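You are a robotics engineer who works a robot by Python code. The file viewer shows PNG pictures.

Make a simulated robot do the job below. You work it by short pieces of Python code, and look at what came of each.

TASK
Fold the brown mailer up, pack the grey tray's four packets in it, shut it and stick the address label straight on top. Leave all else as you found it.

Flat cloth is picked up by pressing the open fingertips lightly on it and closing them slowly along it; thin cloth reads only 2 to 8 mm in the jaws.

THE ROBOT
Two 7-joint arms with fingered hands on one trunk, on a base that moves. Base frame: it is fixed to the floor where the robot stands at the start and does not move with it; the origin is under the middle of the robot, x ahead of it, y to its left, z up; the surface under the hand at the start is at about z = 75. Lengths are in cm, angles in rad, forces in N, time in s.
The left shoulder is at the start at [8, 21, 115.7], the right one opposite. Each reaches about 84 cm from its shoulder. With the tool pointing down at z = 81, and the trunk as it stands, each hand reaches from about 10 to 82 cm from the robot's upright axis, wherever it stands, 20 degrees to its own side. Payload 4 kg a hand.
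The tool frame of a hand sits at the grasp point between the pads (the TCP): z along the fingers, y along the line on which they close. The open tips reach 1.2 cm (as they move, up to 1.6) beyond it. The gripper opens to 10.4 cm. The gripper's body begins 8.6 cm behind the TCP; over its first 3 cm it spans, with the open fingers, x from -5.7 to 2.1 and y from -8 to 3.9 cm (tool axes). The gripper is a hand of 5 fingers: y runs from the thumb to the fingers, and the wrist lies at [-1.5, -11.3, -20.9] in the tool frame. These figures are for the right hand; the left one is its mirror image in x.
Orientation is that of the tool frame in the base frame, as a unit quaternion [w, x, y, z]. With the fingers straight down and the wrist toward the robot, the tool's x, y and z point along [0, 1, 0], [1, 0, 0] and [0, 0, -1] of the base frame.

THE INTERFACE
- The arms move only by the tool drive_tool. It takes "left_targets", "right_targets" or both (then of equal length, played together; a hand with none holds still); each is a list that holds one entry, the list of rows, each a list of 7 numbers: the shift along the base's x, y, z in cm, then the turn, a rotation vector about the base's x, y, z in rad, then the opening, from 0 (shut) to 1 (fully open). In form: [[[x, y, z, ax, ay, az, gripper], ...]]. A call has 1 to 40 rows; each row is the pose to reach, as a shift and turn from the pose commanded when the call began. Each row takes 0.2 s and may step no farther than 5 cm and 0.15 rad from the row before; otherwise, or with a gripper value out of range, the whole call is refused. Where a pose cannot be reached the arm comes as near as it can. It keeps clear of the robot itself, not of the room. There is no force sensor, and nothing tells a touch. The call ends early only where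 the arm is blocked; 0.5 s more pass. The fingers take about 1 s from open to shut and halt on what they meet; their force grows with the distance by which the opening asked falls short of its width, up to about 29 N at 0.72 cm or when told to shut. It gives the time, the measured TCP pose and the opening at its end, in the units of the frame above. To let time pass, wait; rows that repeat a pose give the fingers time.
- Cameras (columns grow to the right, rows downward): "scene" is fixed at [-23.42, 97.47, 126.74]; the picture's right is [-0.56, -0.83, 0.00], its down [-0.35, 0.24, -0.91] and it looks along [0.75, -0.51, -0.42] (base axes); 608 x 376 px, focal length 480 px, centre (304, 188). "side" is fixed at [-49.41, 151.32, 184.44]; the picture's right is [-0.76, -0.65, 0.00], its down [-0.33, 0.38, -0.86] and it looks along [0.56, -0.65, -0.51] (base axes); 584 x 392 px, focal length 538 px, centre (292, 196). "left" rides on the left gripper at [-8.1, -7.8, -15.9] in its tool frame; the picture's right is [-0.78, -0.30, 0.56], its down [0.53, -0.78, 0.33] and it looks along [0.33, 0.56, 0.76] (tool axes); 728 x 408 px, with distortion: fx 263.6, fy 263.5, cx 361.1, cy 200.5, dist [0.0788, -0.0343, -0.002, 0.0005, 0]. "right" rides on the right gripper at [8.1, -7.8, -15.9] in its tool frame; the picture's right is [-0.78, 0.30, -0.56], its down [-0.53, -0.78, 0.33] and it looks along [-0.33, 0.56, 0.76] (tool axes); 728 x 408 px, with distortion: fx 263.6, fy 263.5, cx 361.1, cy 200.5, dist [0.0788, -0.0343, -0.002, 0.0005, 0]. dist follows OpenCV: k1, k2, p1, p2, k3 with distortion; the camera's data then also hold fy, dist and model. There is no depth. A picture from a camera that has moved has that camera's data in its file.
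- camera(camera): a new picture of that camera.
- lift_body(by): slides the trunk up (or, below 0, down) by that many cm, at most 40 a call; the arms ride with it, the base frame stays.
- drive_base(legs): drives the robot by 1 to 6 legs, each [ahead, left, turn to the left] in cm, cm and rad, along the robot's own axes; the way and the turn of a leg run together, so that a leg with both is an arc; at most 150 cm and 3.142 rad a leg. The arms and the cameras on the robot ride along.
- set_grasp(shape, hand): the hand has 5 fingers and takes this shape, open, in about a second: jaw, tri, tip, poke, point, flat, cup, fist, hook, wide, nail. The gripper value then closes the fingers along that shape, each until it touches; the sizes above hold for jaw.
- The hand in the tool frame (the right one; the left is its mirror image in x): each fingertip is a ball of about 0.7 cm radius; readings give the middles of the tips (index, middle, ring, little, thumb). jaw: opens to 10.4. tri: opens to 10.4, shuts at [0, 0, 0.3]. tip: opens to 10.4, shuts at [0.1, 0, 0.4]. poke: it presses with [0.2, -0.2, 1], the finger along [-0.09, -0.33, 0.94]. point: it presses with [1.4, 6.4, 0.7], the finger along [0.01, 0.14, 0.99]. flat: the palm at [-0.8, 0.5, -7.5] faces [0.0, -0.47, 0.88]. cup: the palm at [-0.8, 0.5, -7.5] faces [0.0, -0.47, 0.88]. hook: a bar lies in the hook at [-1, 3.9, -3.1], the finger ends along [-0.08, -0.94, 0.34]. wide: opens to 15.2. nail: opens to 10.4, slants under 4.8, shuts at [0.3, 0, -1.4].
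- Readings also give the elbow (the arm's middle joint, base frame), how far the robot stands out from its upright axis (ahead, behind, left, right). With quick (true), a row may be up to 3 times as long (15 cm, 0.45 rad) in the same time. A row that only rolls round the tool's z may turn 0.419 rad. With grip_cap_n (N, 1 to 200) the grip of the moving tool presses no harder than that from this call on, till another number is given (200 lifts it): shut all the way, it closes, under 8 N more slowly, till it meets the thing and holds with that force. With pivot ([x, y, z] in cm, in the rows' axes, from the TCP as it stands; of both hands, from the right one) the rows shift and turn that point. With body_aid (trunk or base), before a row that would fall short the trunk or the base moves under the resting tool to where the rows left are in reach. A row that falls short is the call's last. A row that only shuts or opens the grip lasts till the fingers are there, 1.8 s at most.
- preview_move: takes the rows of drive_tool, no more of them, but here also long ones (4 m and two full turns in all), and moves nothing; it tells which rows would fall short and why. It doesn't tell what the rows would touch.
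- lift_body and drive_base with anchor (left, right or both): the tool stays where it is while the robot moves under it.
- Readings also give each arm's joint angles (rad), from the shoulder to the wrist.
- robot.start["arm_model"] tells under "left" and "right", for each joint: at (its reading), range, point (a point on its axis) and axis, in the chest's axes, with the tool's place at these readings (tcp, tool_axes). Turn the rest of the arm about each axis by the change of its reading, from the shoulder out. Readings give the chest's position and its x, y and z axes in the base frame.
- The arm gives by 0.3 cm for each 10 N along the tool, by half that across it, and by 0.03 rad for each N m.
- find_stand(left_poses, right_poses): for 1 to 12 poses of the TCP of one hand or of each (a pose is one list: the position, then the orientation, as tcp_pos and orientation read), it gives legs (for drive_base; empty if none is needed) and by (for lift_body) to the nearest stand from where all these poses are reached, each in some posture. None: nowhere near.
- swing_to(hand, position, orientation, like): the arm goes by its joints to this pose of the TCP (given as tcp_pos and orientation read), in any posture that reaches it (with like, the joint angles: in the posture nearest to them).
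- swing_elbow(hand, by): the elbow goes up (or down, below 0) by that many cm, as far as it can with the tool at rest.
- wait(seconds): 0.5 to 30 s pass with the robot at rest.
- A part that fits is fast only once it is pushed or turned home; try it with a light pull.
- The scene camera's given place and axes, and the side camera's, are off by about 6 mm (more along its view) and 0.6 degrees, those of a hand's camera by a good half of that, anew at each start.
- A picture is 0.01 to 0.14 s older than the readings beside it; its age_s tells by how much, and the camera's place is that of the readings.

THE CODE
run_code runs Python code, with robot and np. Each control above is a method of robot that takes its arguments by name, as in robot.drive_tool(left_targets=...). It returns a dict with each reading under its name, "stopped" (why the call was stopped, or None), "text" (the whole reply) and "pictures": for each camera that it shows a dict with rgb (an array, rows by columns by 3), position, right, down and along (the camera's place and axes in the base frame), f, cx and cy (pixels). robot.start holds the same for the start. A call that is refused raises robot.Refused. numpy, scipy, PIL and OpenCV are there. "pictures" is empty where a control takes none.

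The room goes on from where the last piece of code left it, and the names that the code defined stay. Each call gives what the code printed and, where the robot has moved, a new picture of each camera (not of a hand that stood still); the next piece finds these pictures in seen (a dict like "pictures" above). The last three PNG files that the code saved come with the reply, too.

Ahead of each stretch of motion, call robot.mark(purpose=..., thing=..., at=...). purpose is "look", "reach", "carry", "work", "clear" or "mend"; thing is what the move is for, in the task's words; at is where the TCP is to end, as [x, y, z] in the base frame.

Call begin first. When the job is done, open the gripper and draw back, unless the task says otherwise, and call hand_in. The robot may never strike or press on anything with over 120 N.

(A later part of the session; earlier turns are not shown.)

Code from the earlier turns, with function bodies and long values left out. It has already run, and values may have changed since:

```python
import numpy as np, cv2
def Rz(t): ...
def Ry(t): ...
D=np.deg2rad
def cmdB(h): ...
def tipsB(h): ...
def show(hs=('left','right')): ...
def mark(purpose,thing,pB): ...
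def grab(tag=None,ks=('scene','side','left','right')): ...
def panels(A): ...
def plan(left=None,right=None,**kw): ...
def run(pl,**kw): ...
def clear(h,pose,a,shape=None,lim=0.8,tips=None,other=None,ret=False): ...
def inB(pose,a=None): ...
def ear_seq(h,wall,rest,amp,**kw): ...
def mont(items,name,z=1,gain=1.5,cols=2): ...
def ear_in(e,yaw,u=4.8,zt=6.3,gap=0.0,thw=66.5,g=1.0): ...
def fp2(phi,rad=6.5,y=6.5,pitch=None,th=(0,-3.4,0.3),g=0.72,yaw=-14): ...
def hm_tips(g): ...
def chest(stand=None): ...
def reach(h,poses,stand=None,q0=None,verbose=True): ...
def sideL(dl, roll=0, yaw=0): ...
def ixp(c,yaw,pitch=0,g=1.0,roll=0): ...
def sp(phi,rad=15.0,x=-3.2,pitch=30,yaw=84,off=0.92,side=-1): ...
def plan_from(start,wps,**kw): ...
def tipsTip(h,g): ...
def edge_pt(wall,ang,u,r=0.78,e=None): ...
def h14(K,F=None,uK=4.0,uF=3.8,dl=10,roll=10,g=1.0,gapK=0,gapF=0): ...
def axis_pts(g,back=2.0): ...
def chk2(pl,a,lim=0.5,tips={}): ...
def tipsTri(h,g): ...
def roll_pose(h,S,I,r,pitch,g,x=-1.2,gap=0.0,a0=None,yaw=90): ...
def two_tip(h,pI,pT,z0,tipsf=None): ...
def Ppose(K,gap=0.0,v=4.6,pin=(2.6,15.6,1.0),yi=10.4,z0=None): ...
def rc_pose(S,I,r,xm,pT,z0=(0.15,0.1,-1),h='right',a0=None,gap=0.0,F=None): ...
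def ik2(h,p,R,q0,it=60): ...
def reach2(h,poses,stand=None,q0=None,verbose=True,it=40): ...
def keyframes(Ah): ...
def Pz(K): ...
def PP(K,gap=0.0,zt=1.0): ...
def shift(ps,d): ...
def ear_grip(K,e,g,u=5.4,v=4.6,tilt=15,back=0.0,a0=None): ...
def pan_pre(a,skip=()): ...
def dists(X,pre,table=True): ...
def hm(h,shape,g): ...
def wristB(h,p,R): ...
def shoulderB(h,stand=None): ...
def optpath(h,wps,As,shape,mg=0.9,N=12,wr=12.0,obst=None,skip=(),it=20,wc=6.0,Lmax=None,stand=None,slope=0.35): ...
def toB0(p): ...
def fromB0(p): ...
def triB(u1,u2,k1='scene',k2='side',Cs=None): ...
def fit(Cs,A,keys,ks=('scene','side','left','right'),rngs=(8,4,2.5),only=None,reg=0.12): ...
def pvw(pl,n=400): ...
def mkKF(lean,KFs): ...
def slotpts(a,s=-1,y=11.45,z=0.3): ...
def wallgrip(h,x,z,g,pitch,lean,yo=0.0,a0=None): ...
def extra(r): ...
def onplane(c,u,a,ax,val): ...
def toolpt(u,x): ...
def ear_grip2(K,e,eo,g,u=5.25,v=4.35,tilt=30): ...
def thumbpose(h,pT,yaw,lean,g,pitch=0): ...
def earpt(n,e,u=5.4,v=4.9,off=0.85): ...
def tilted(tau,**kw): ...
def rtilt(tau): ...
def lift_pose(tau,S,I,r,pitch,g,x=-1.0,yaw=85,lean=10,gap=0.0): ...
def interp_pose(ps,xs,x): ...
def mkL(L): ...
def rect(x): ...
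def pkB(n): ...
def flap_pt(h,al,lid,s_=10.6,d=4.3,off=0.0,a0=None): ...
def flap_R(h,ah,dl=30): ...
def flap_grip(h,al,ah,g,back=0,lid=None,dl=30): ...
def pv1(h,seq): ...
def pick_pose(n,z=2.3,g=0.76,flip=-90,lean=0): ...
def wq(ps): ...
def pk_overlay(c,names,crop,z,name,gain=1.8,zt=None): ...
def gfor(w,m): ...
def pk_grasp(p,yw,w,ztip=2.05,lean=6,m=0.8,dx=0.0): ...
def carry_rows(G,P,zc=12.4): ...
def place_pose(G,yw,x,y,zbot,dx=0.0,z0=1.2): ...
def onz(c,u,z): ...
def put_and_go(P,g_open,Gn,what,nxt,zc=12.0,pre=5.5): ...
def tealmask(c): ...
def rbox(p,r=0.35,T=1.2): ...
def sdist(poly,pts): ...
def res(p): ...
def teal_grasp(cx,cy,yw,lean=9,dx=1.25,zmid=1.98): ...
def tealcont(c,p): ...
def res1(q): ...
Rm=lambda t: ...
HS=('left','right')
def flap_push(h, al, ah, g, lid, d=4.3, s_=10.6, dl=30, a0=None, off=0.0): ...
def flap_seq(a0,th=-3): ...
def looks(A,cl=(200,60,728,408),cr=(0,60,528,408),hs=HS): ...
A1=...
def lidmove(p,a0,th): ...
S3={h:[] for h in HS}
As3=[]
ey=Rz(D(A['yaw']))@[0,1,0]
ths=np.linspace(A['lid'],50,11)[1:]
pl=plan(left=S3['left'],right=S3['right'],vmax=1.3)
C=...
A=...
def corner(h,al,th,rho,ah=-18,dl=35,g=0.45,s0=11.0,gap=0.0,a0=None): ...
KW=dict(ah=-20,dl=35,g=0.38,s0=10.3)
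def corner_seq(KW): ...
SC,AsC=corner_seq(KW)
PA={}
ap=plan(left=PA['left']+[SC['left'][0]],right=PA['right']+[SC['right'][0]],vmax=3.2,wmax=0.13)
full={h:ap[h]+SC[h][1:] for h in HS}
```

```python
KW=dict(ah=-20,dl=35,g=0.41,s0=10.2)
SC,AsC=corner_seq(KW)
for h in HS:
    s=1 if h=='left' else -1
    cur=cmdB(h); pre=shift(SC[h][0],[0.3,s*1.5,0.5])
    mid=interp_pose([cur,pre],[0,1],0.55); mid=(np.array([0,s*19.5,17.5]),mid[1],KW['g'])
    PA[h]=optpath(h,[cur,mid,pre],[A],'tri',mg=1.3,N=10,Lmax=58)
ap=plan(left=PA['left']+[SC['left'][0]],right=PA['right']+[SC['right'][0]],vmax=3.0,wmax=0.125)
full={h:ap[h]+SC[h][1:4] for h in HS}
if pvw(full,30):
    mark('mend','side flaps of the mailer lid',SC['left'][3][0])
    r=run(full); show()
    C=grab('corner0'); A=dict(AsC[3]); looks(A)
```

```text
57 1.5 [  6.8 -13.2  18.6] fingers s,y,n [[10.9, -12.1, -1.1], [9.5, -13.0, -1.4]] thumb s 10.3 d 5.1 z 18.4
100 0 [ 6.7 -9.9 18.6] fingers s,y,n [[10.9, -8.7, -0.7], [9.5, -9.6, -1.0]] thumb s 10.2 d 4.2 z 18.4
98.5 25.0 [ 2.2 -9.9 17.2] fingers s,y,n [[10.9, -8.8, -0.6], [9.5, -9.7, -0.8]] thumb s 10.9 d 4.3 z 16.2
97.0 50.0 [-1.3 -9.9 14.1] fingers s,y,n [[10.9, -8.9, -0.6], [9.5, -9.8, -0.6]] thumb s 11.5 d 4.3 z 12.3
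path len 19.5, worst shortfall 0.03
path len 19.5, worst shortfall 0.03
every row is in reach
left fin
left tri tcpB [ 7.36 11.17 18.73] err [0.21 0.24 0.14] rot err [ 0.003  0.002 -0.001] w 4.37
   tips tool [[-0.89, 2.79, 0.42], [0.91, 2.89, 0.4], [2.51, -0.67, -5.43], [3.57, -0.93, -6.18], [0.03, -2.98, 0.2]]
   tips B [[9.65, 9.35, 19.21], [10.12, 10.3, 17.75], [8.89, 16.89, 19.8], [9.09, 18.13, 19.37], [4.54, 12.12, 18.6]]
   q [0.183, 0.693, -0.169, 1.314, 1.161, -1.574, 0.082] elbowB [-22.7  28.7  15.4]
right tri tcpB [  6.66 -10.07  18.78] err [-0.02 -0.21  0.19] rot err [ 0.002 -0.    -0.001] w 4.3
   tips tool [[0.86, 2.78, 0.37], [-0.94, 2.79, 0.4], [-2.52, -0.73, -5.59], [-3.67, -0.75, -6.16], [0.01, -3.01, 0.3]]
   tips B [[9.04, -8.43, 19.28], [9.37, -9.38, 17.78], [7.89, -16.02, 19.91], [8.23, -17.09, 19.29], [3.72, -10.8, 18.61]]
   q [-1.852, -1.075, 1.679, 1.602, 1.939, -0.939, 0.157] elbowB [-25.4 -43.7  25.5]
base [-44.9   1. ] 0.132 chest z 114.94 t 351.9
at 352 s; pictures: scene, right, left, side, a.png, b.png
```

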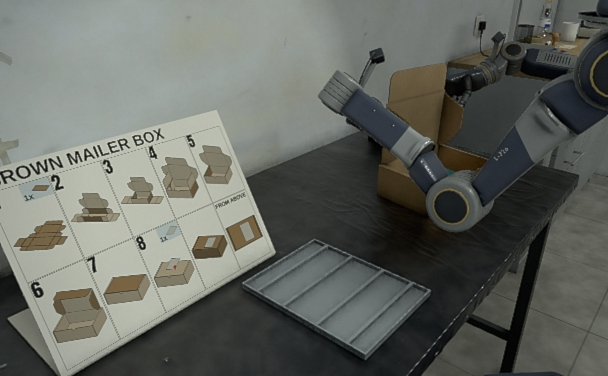

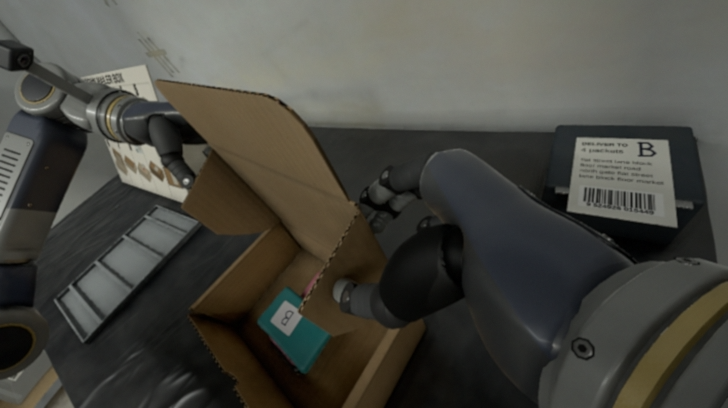

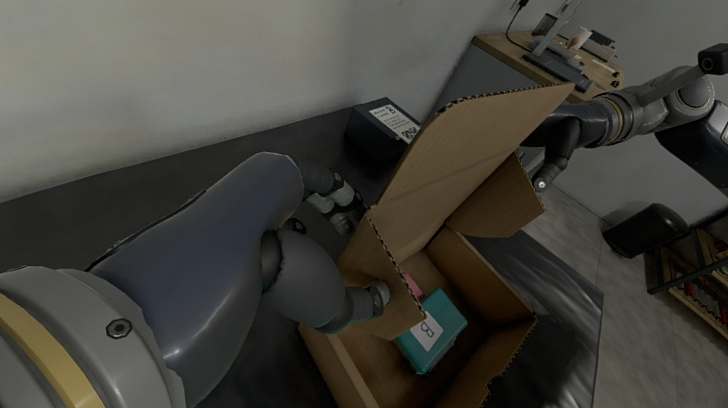

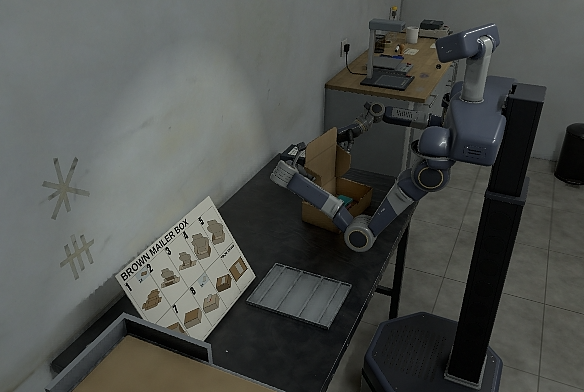

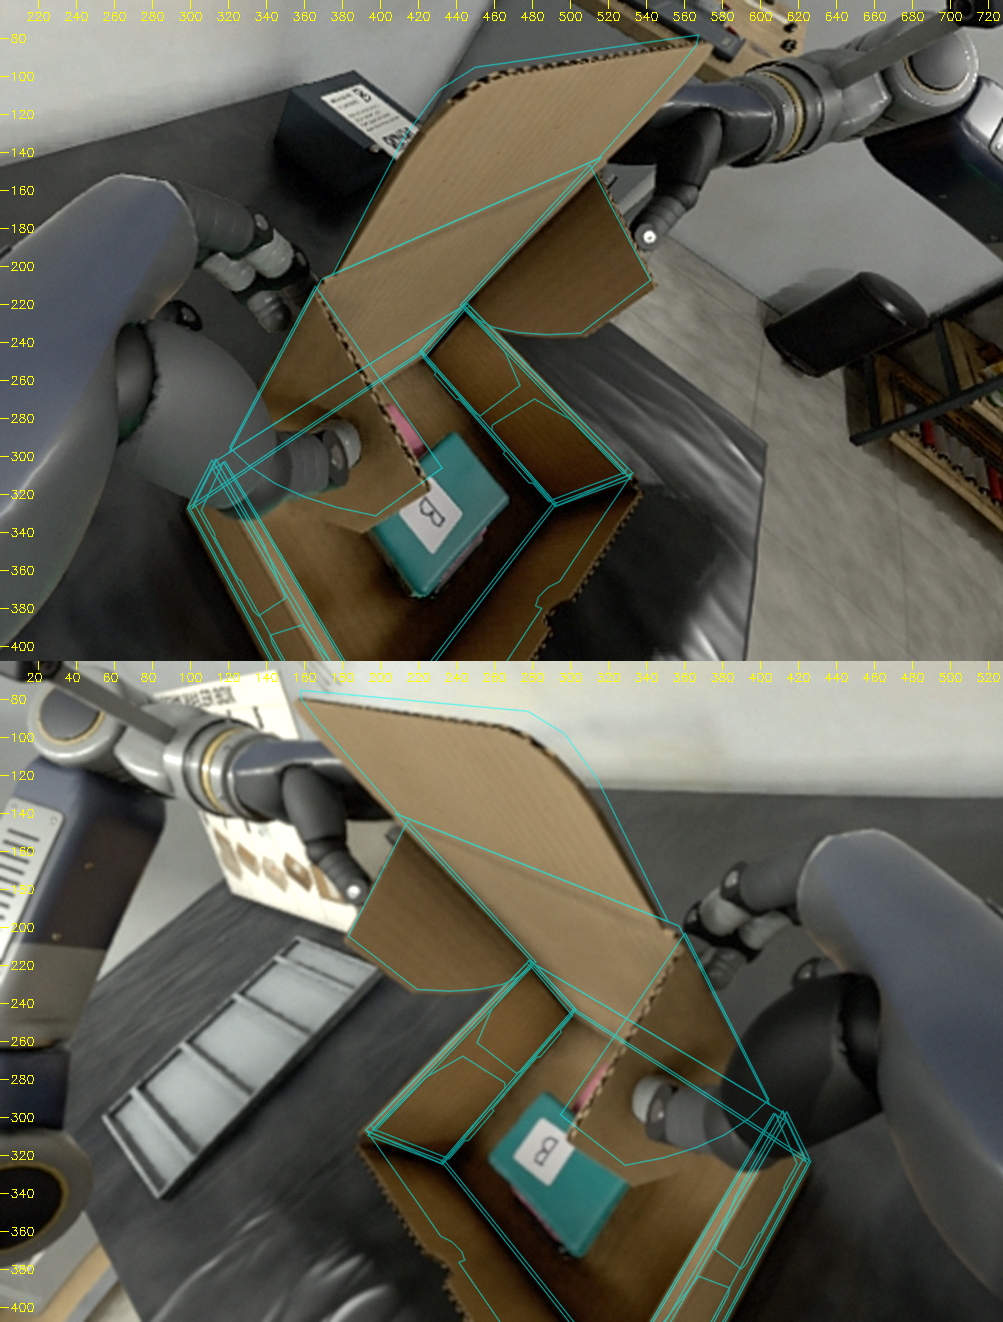

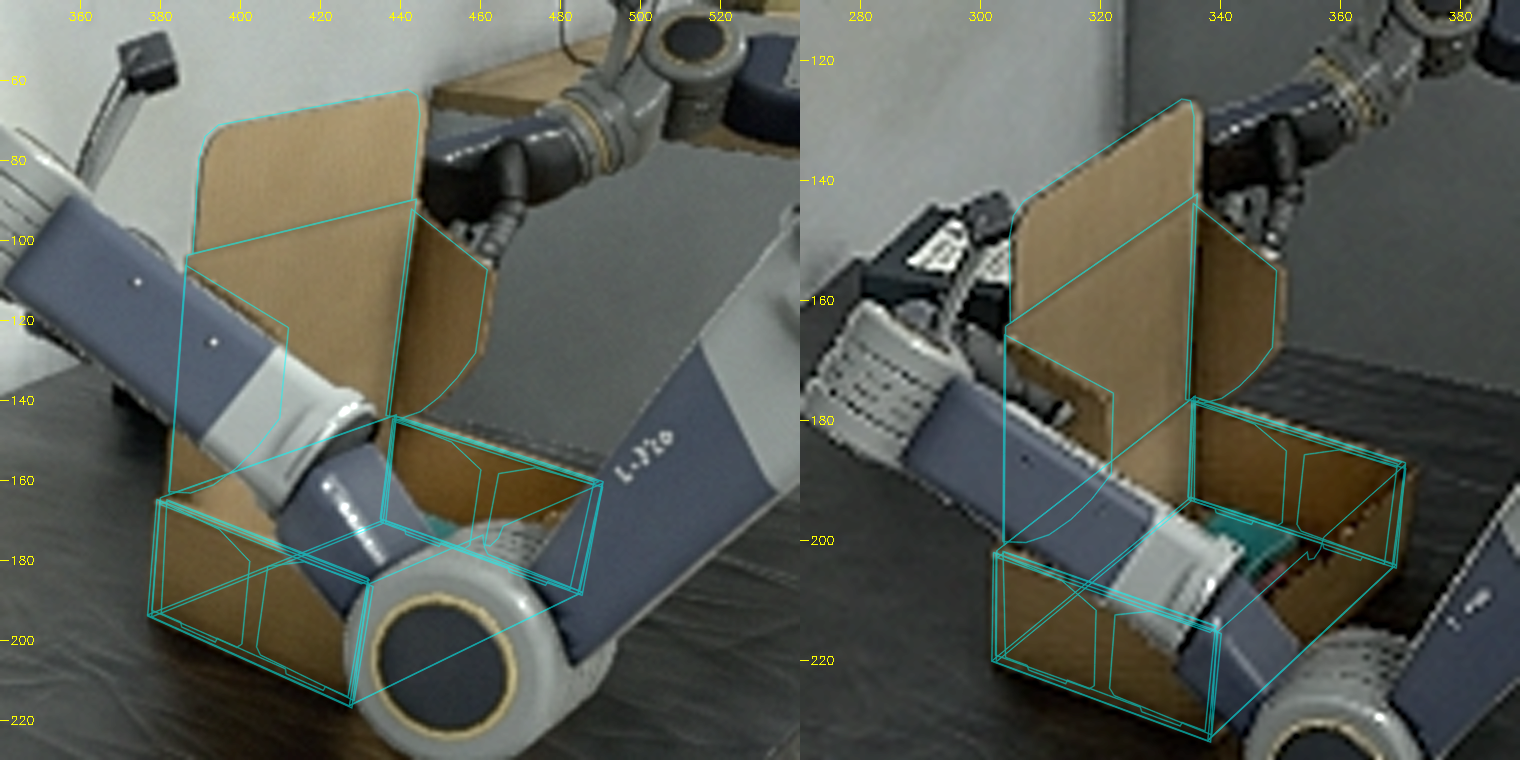

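```python
A1=fit(C,dict(A,flL=95,flR=95,lid=1.5),['dx','dy','yaw','lid','flL','flR','tuck'],rngs=(5,3,2),only=['lid','flL','flR','tuck','SL','SR','floor'])
S={h:[] for h in HS}; As=[]
A0=dict(A)
for t in np.linspace(0,1,9)[1:]:
    for h in HS: S[h].append(corner(h,104-3*t,50*t,36*t,a0=A0,**KW)[0])
    As.append(dict(A0,lid=50*t,flL=98,flR=98))
pl=plan(left=S['left'][:4],right=S['right'][:4],vmax=1.3,wmax=0.09)
if pvw(pl,30):
    mark('work','mailer lid',S['left'][-1][0])
    r=run(pl); show()
    C=grab('corner25'); A=dict(As[3]); looks(A)
```

```text
{'dx': 0.3, 'dy': 0.74, 'yaw': -2.0, 'lid': -0.42, 'flL': 99.53, 'flR': 97.99, 'tuck': 1.48} {'scene': (132, 0.32), 'side': (154, 0.22), 'left': (97, 0.69), 'right': (95, 0.81)}
every row is in reach
left fin
left tri tcpB [ 2.86 10.97 17.4 ] err [0.2  0.14 0.16] rot err [0.007 0.004 0.003] w 4.37
   tips tool [[-0.85, 2.87, 0.39], [0.91, 2.89, 0.4], [2.51, -0.67, -5.43], [3.57, -0.93, -6.18], [-0.08, -2.93, 0.32]]
   tips B [[4.99, 9.18, 18.58], [5.79, 10.1, 17.31], [3.98, 16.7, 18.87], [4.3, 17.93, 18.51], [0.19, 11.74, 16.42]]
   q [0.225, 0.421, -0.14, 1.606, 1.199, -1.473, -0.182] elbowB [-30.3  27.   11.4]
right tri tcpB [ 2.26 -9.71 17.56] err [ 0.07 -0.16  0.32] rot err [ 0.001 -0.002 -0.003] w 4.33
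   tips tool [[0.9, 2.83, 0.34], [-0.94, 2.79, 0.4], [-2.52, -0.73, -5.59], [-3.67, -0.75, -6.16], [0.01, -3.01, 0.3]]
   tips B [[4.41, -8.05, 18.82], [5.15, -9.03, 17.45], [3.06, -15.65, 19.07], [3.57, -16.73, 18.59], [-0.48, -10.43, 16.5]]
   q [-1.566, -0.817, 1.59, 1.843, 1.766, -0.88, -0.119] elbowB [-33.4 -41.   19.1]
base [-44.9   1. ] 0.132 chest z 114.73 t 353.4
at 353 s; pictures: scene, right, left, side, a.png, b.png
```

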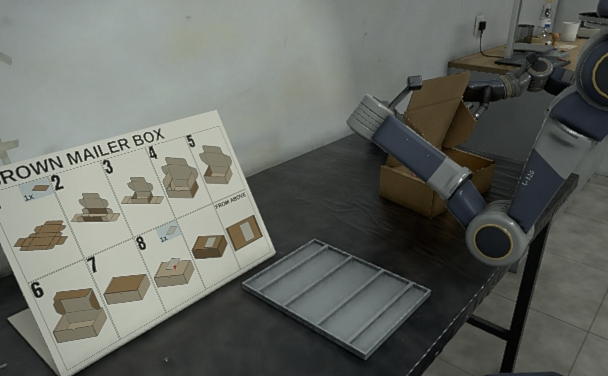

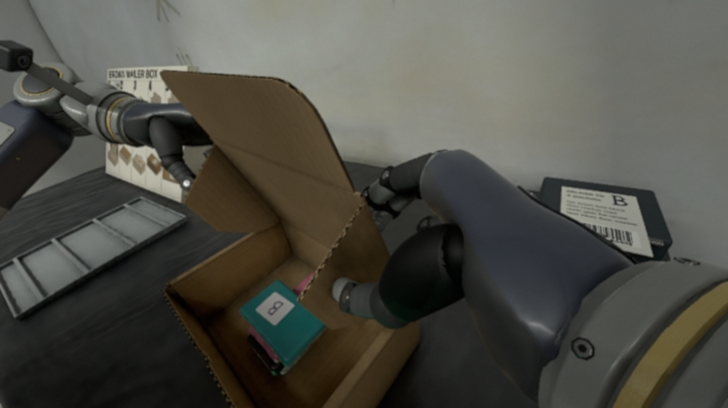

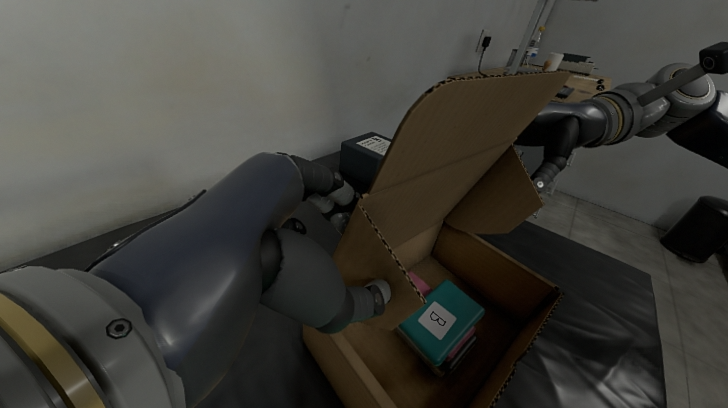

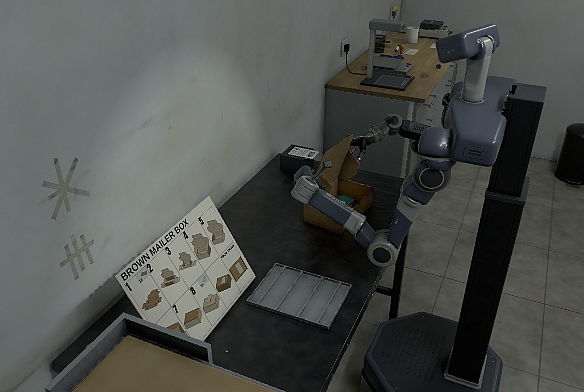

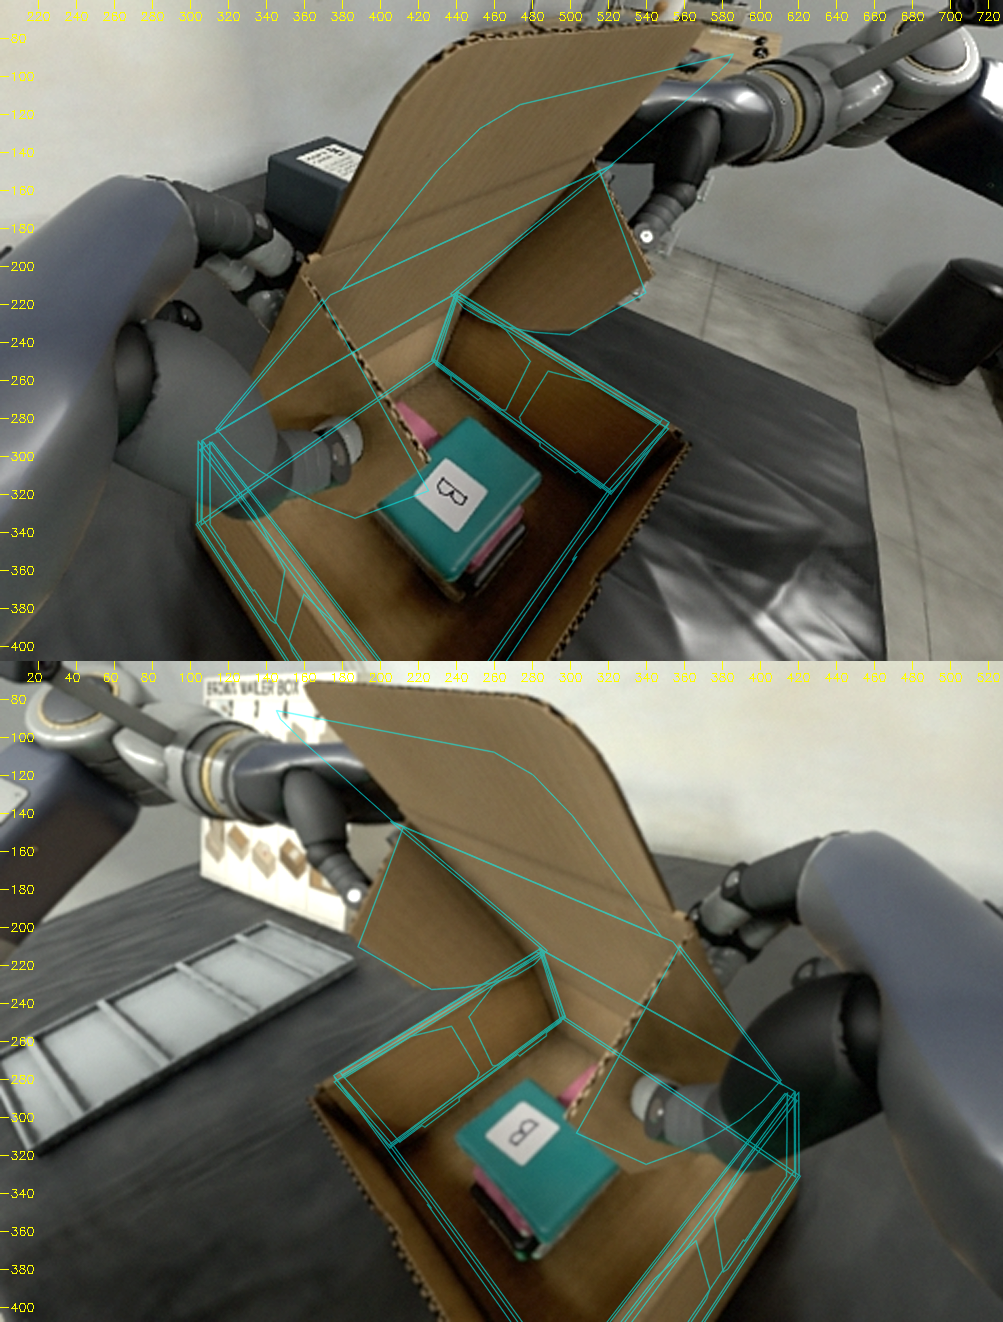

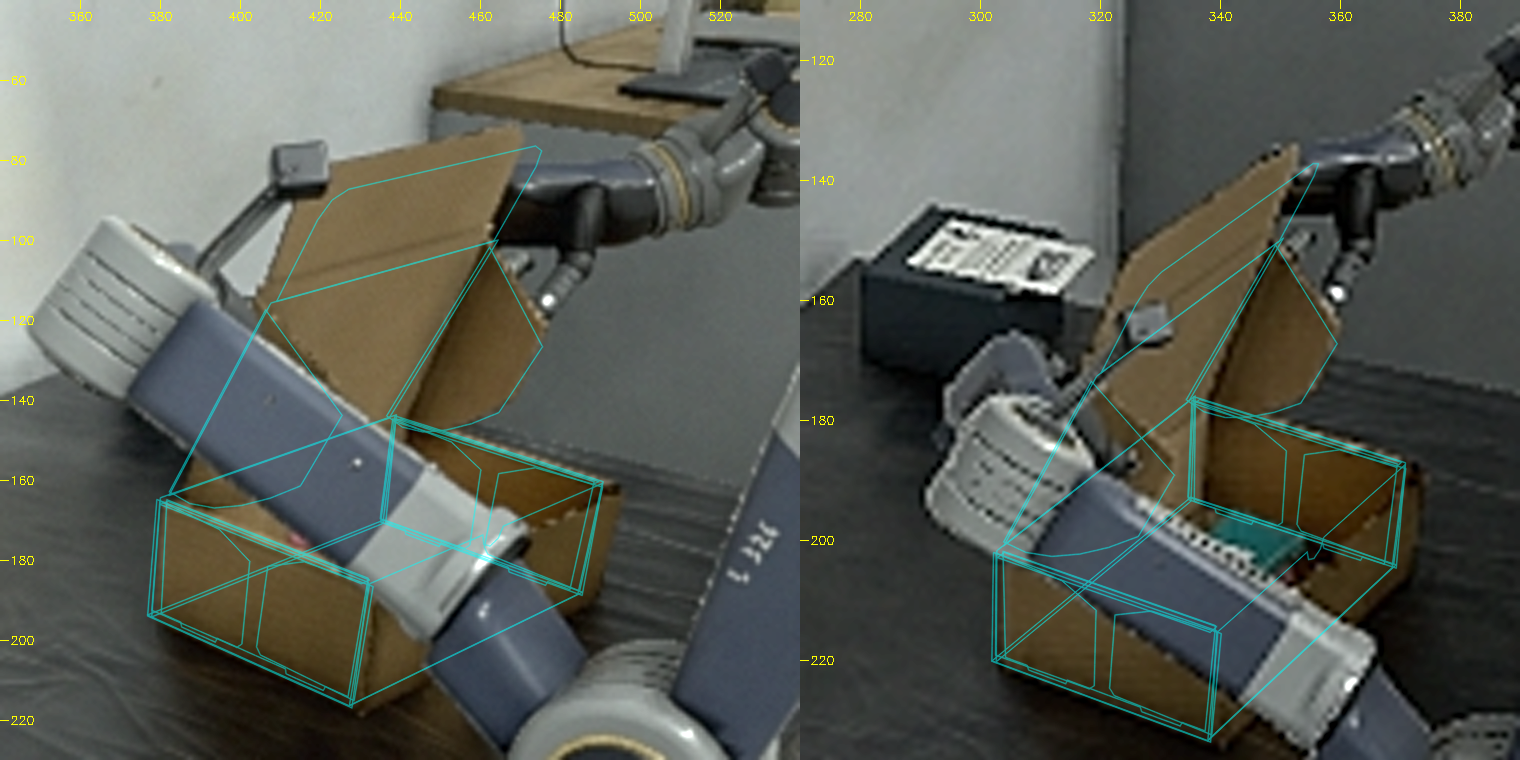

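```python
A1=fit(C,dict(A,flL=101,flR=101,lid=17,K=91,dx=-0.3,F=84),['dx','dy','yaw','lid','K','flL','flR','tuck'],rngs=(6,3,2),only=['lid','flL','flR','tuck','SL','SR','floor','K'])
A1=fit(C,A1,['F'],rngs=(6,3,2),only=['F'])
looks(A1)
def where(a_):
    Pn=panels(a_)
    for h,n in(('left','flL'),('right','flR')):
        Ml,Mf=Pn['lid'][1],Pn[n][1]; T_=tipsB(h)
        f=(T_[:2]-Ml[:3,3])@Ml[:3,:3]; t=(T_[4]-Mf[:3,3])@Mf[:3,:3]
        print(h,f'fingers s,y,n {np.round(f-[15.7,0,0],2).tolist()} thumb s {t[0]-15.7:.1f} d {abs(t[1])-11.1:.1f} n {t[2]:.2f} z {T_[4][2]:.1f}')
where(A1)
```

```text
{'dx': -0.29, 'dy': 0.68, 'yaw': -1.31, 'lid': 19.14, 'K': 89.3, 'flL': 96.47, 'flR': 96.99, 'tuck': -3.79} {'scene': (155, 0.32), 'side': (137, 0.2), 'left': (56, 0.71), 'right': (77, 0.59)}
{'F': 85.05} {'scene': (18, 0.35), 'side': (20, 0.34), 'left': (16, 0.68), 'right': (0, None)}
left fingers s,y,n [[10.75, 8.62, -0.57], [9.3, 9.56, -0.92]] thumb s 10.2 d 4.5 n -0.33 z 16.4
right fingers s,y,n [[11.04, -8.62, -0.47], [9.5, -9.58, -0.77]] thumb s 10.4 d 4.7 n -0.44 z 16.5
at 353 s; pictures: a.png, b.png
```

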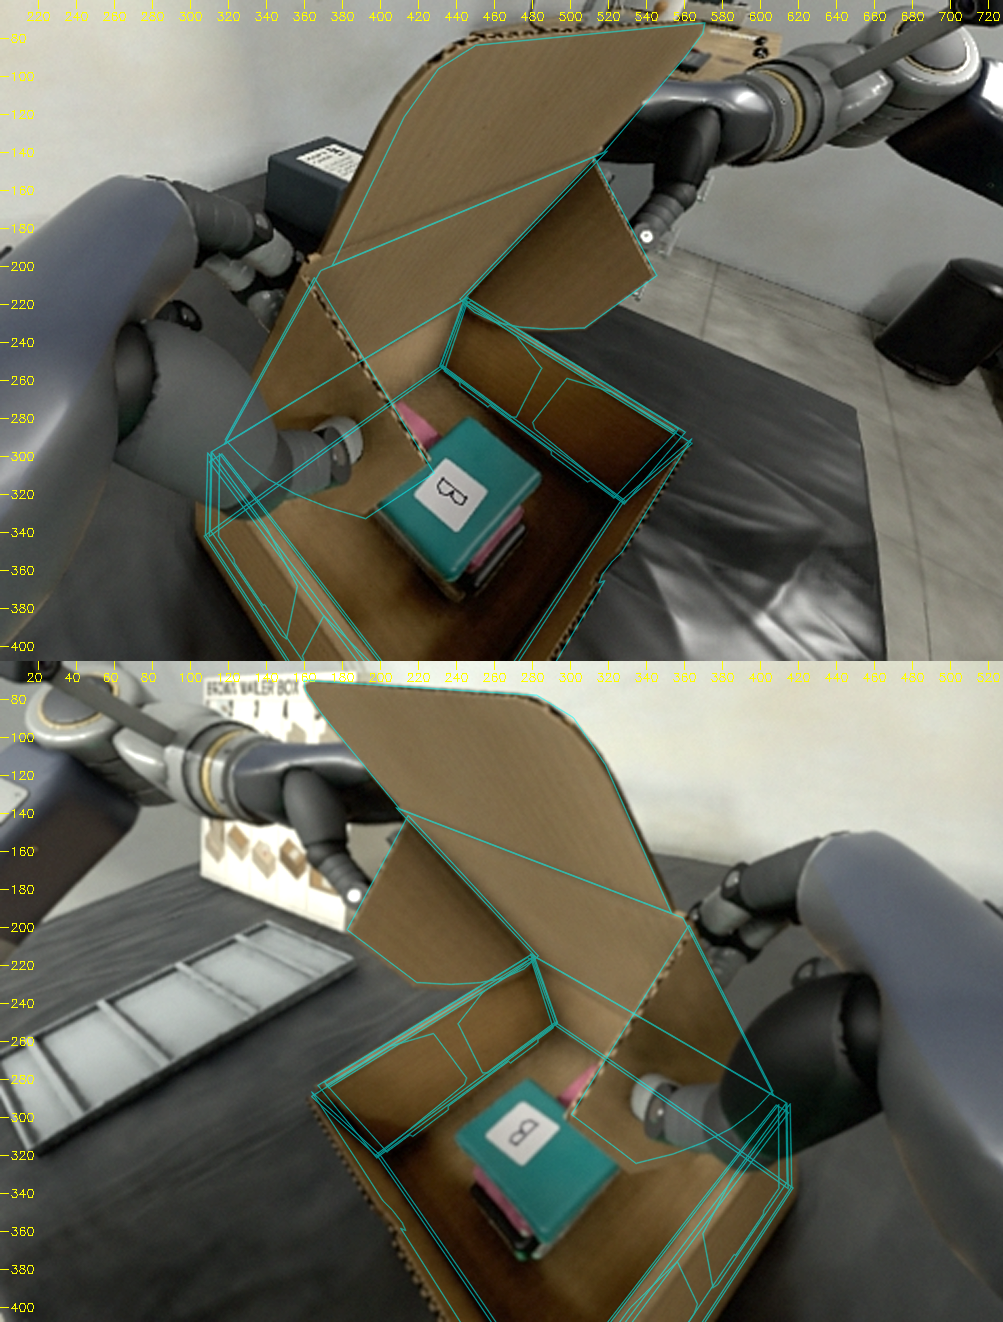

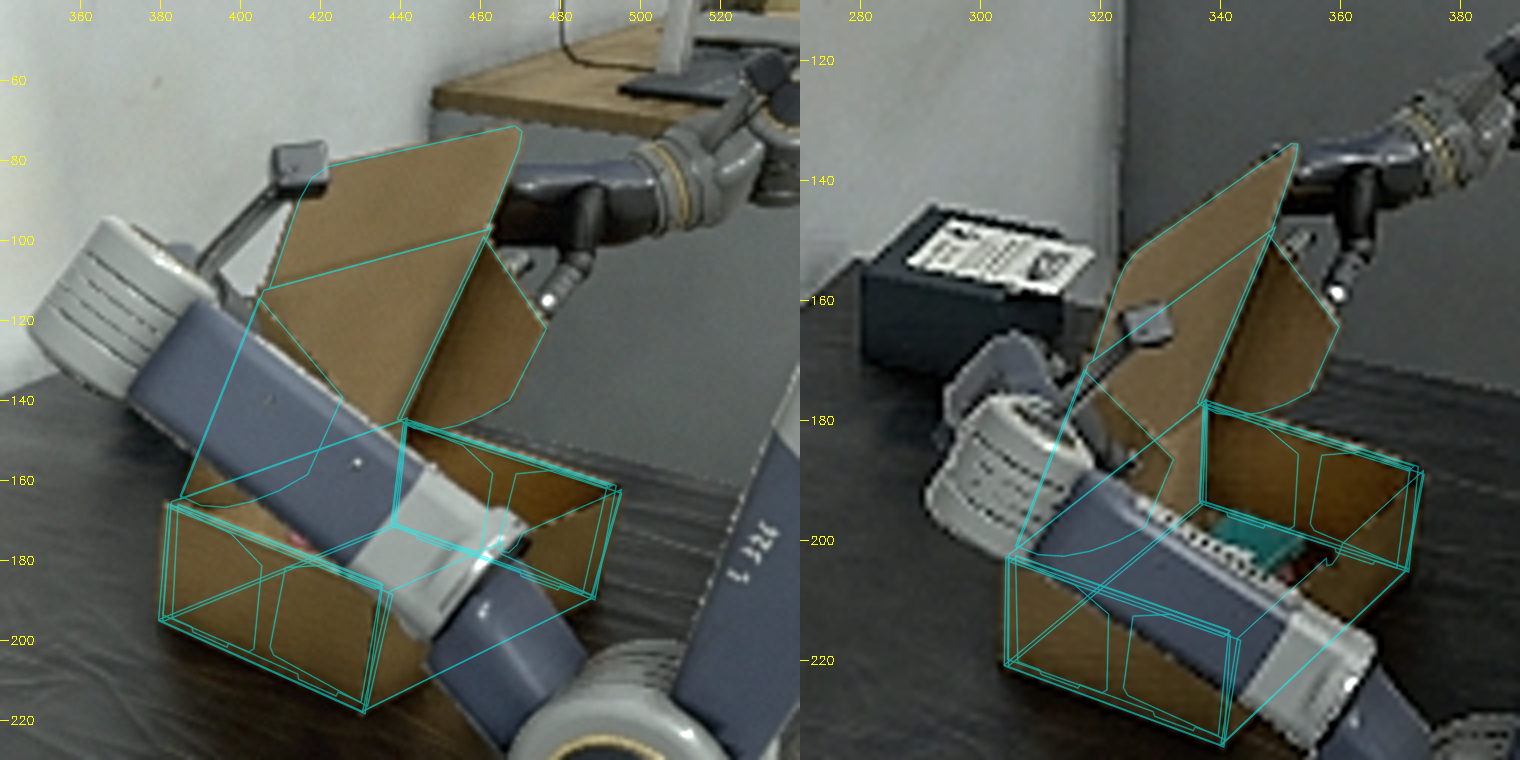

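```python
A0=dict(A1,tuck=0,K=89.5,lid=19)
KW2=dict(KW,s0=10.05)
S={h:[] for h in HS}; As=[]
for t in np.linspace(0,1,6)[1:]:
    th=19+33*t
    for h in HS: S[h].append(corner(h,102-4*t,th,18+19*t,a0=A0,**KW2)[0])
    As.append(dict(A0,lid=th,flL=96,flR=96))
print([np.round(S[h][0][0]-cmdB(h)[0],2) for h in HS])
pl=plan(left=S['left'],right=S['right'],vmax=1.2,wmax=0.09)
if pvw(pl,30):
    mark('work','mailer lid',S['left'][-1][0])
    r=run(pl); show()
    C=grab('corner50'); A=dict(As[-1]); looks(A)
```

```text
[array([-0.85,  0.1 , -0.32]), array([-0.85, -0.1 , -0.32])]
every row is in reach
left fin
left tri tcpB [-1.85 11.23 13.81] err [-0.02 -0.03  0.12] rot err [0.001 0.004 0.001] w 4.37
   tips tool [[-0.88, 2.77, 0.4], [0.91, 2.89, 0.4], [2.51, -0.67, -5.43], [3.57, -0.93, -6.18], [0.04, -3.06, 0.24]]
   tips B [[-0.33, 9.47, 15.59], [0.94, 10.36, 14.69], [-1.25, 16.98, 15.49], [-0.82, 18.21, 15.25], [-4.08, 12.17, 11.92]]
   q [0.271, 0.115, -0.089, 1.737, 1.349, -1.375, -0.67] elbowB [-38.2  23.5   9.8]
right tri tcpB [-2.31 -9.92 13.87] err [ 0.01 -0.1   0.18] rot err [ 0.003 -0.001  0.001] w 4.33
   tips tool [[0.94, 2.76, 0.33], [-0.94, 2.79, 0.4], [-2.52, -0.73, -5.59], [-3.67, -0.75, -6.16], [0.01, -3.01, 0.3]]
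   tips B [[-0.77, -8.26, 15.73], [0.46, -9.23, 14.7], [-2.03, -15.85, 15.59], [-1.39, -16.92, 15.32], [-4.55, -10.66, 11.98]]
   q [-1.028, -0.569, 1.218, 1.911, 1.824, -0.929, -0.742] elbowB [-42.5 -33.3  14.9]
base [-44.9   1. ] 0.132 chest z 114.87 t 355.8
at 356 s; pictures: scene, right, left, side, a.png, b.png
```

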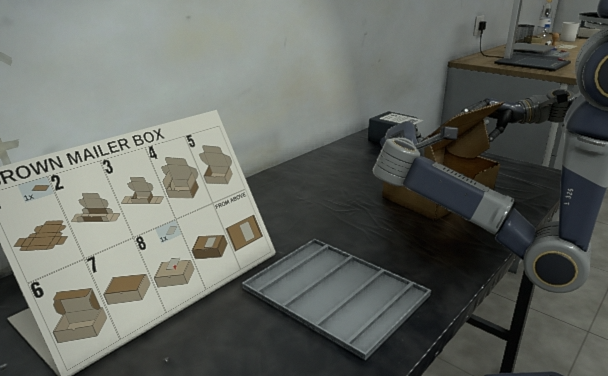

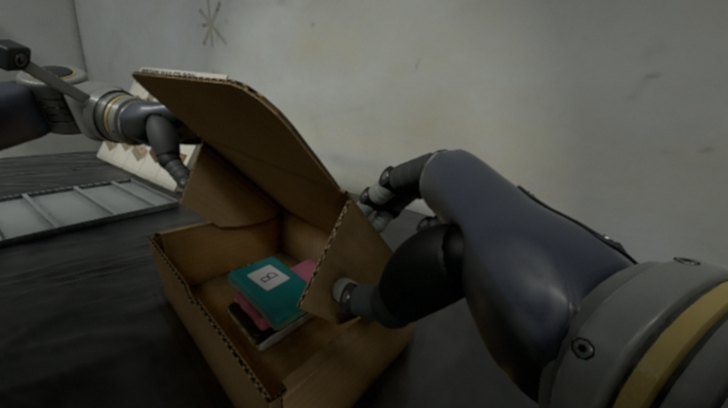

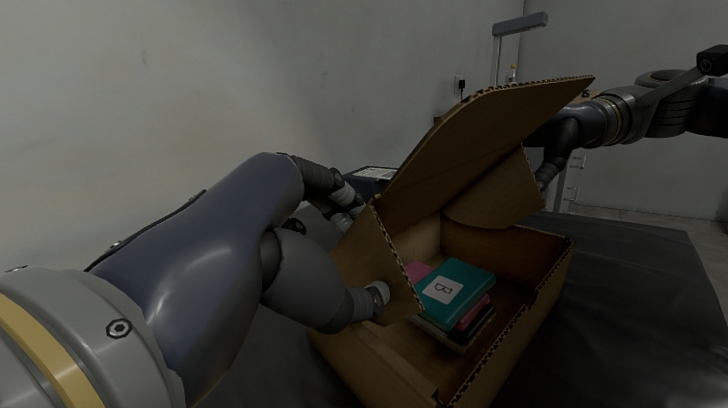

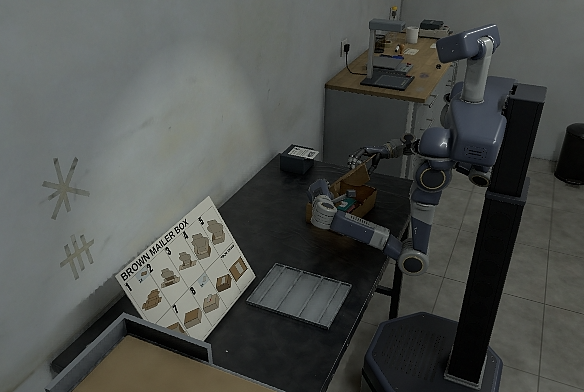

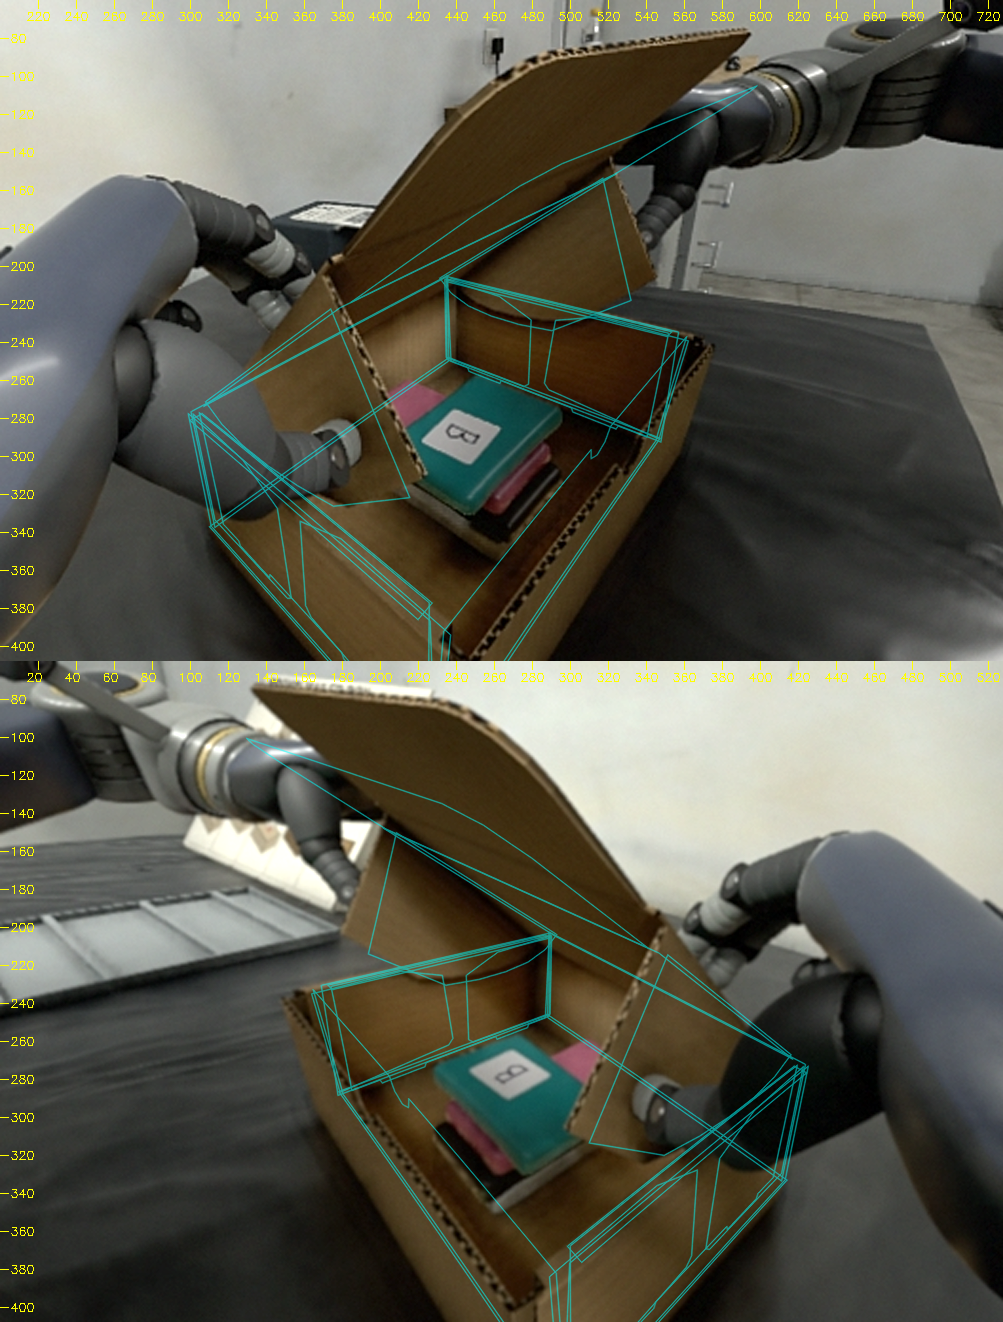

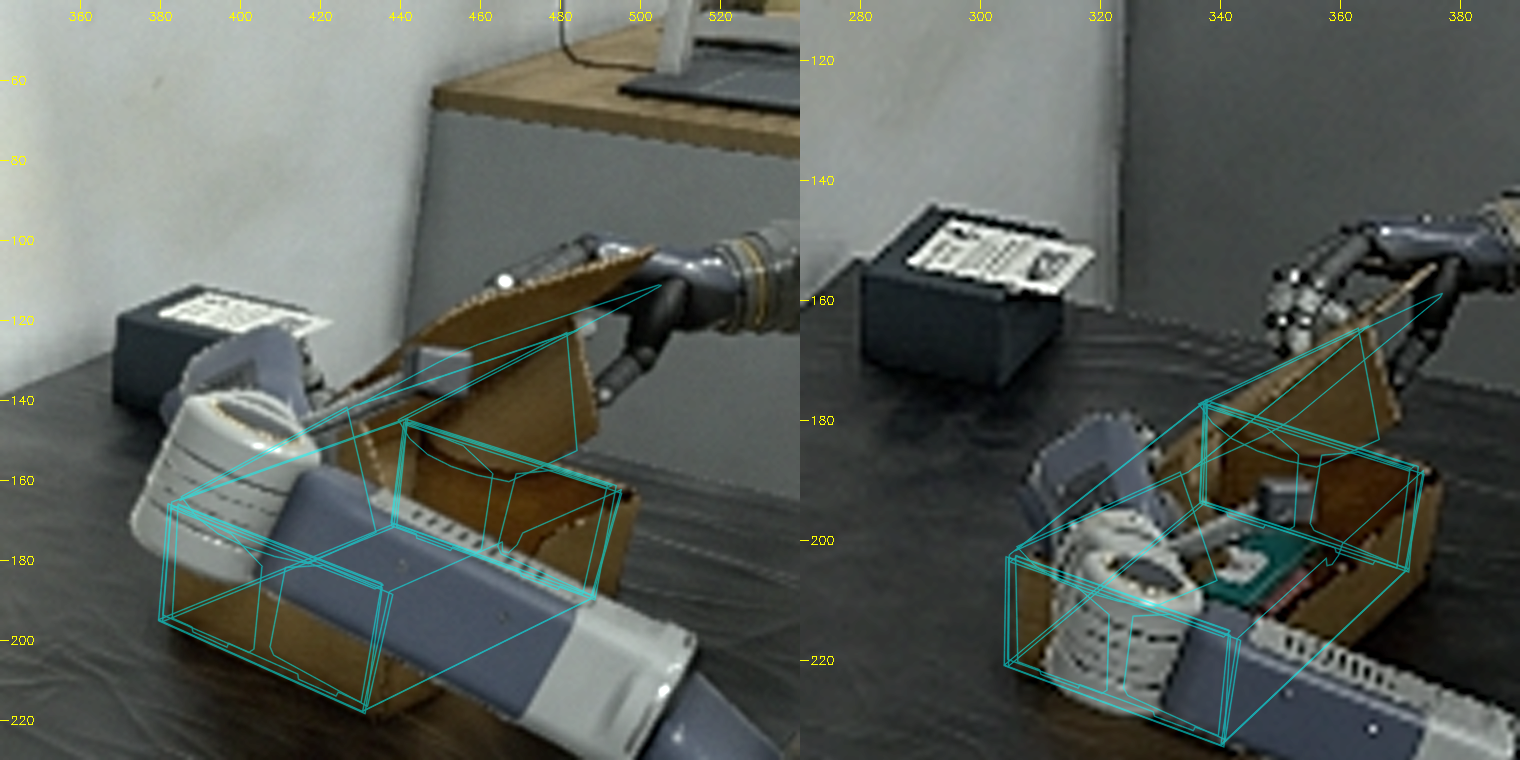

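```python
A1=fit(C,dict(A,flL=97,flR=97,lid=45,K=89.5,dx=-1.4,F=84),['dx','dy','yaw','lid','flL','flR','tuck'],rngs=(7,4,2),only=['lid','flL','flR','tuck','SL','SR','floor','K'])
A1=fit(C,A1,['F'],rngs=(6,3,2),only=['F'])
looks(A1); where(A1)
```

```text
{'dx': -1.66, 'dy': 0.81, 'yaw': -2.33, 'lid': 44.38, 'flL': 90.06, 'flR': 96.04, 'tuck': -1.45} {'scene': (110, 0.52), 'side': (198, 0.46), 'left': (78, 0.54), 'right': (65, 0.5)}
{'F': 85.08} {'scene': (10, 1.41), 'side': (21, 1.11), 'left': (0, None), 'right': (29, 0.55)}
left fingers s,y,n [[10.07, 8.7, -0.11], [8.57, 9.65, -0.38]] thumb s 10.1 d 5.1 n -0.01 z 11.9
right fingers s,y,n [[9.98, -9.02, -0.41], [8.35, -9.94, -0.61]] thumb s 9.8 d 4.6 n -0.82 z 12.0
at 356 s; pictures: a.png, b.png
```

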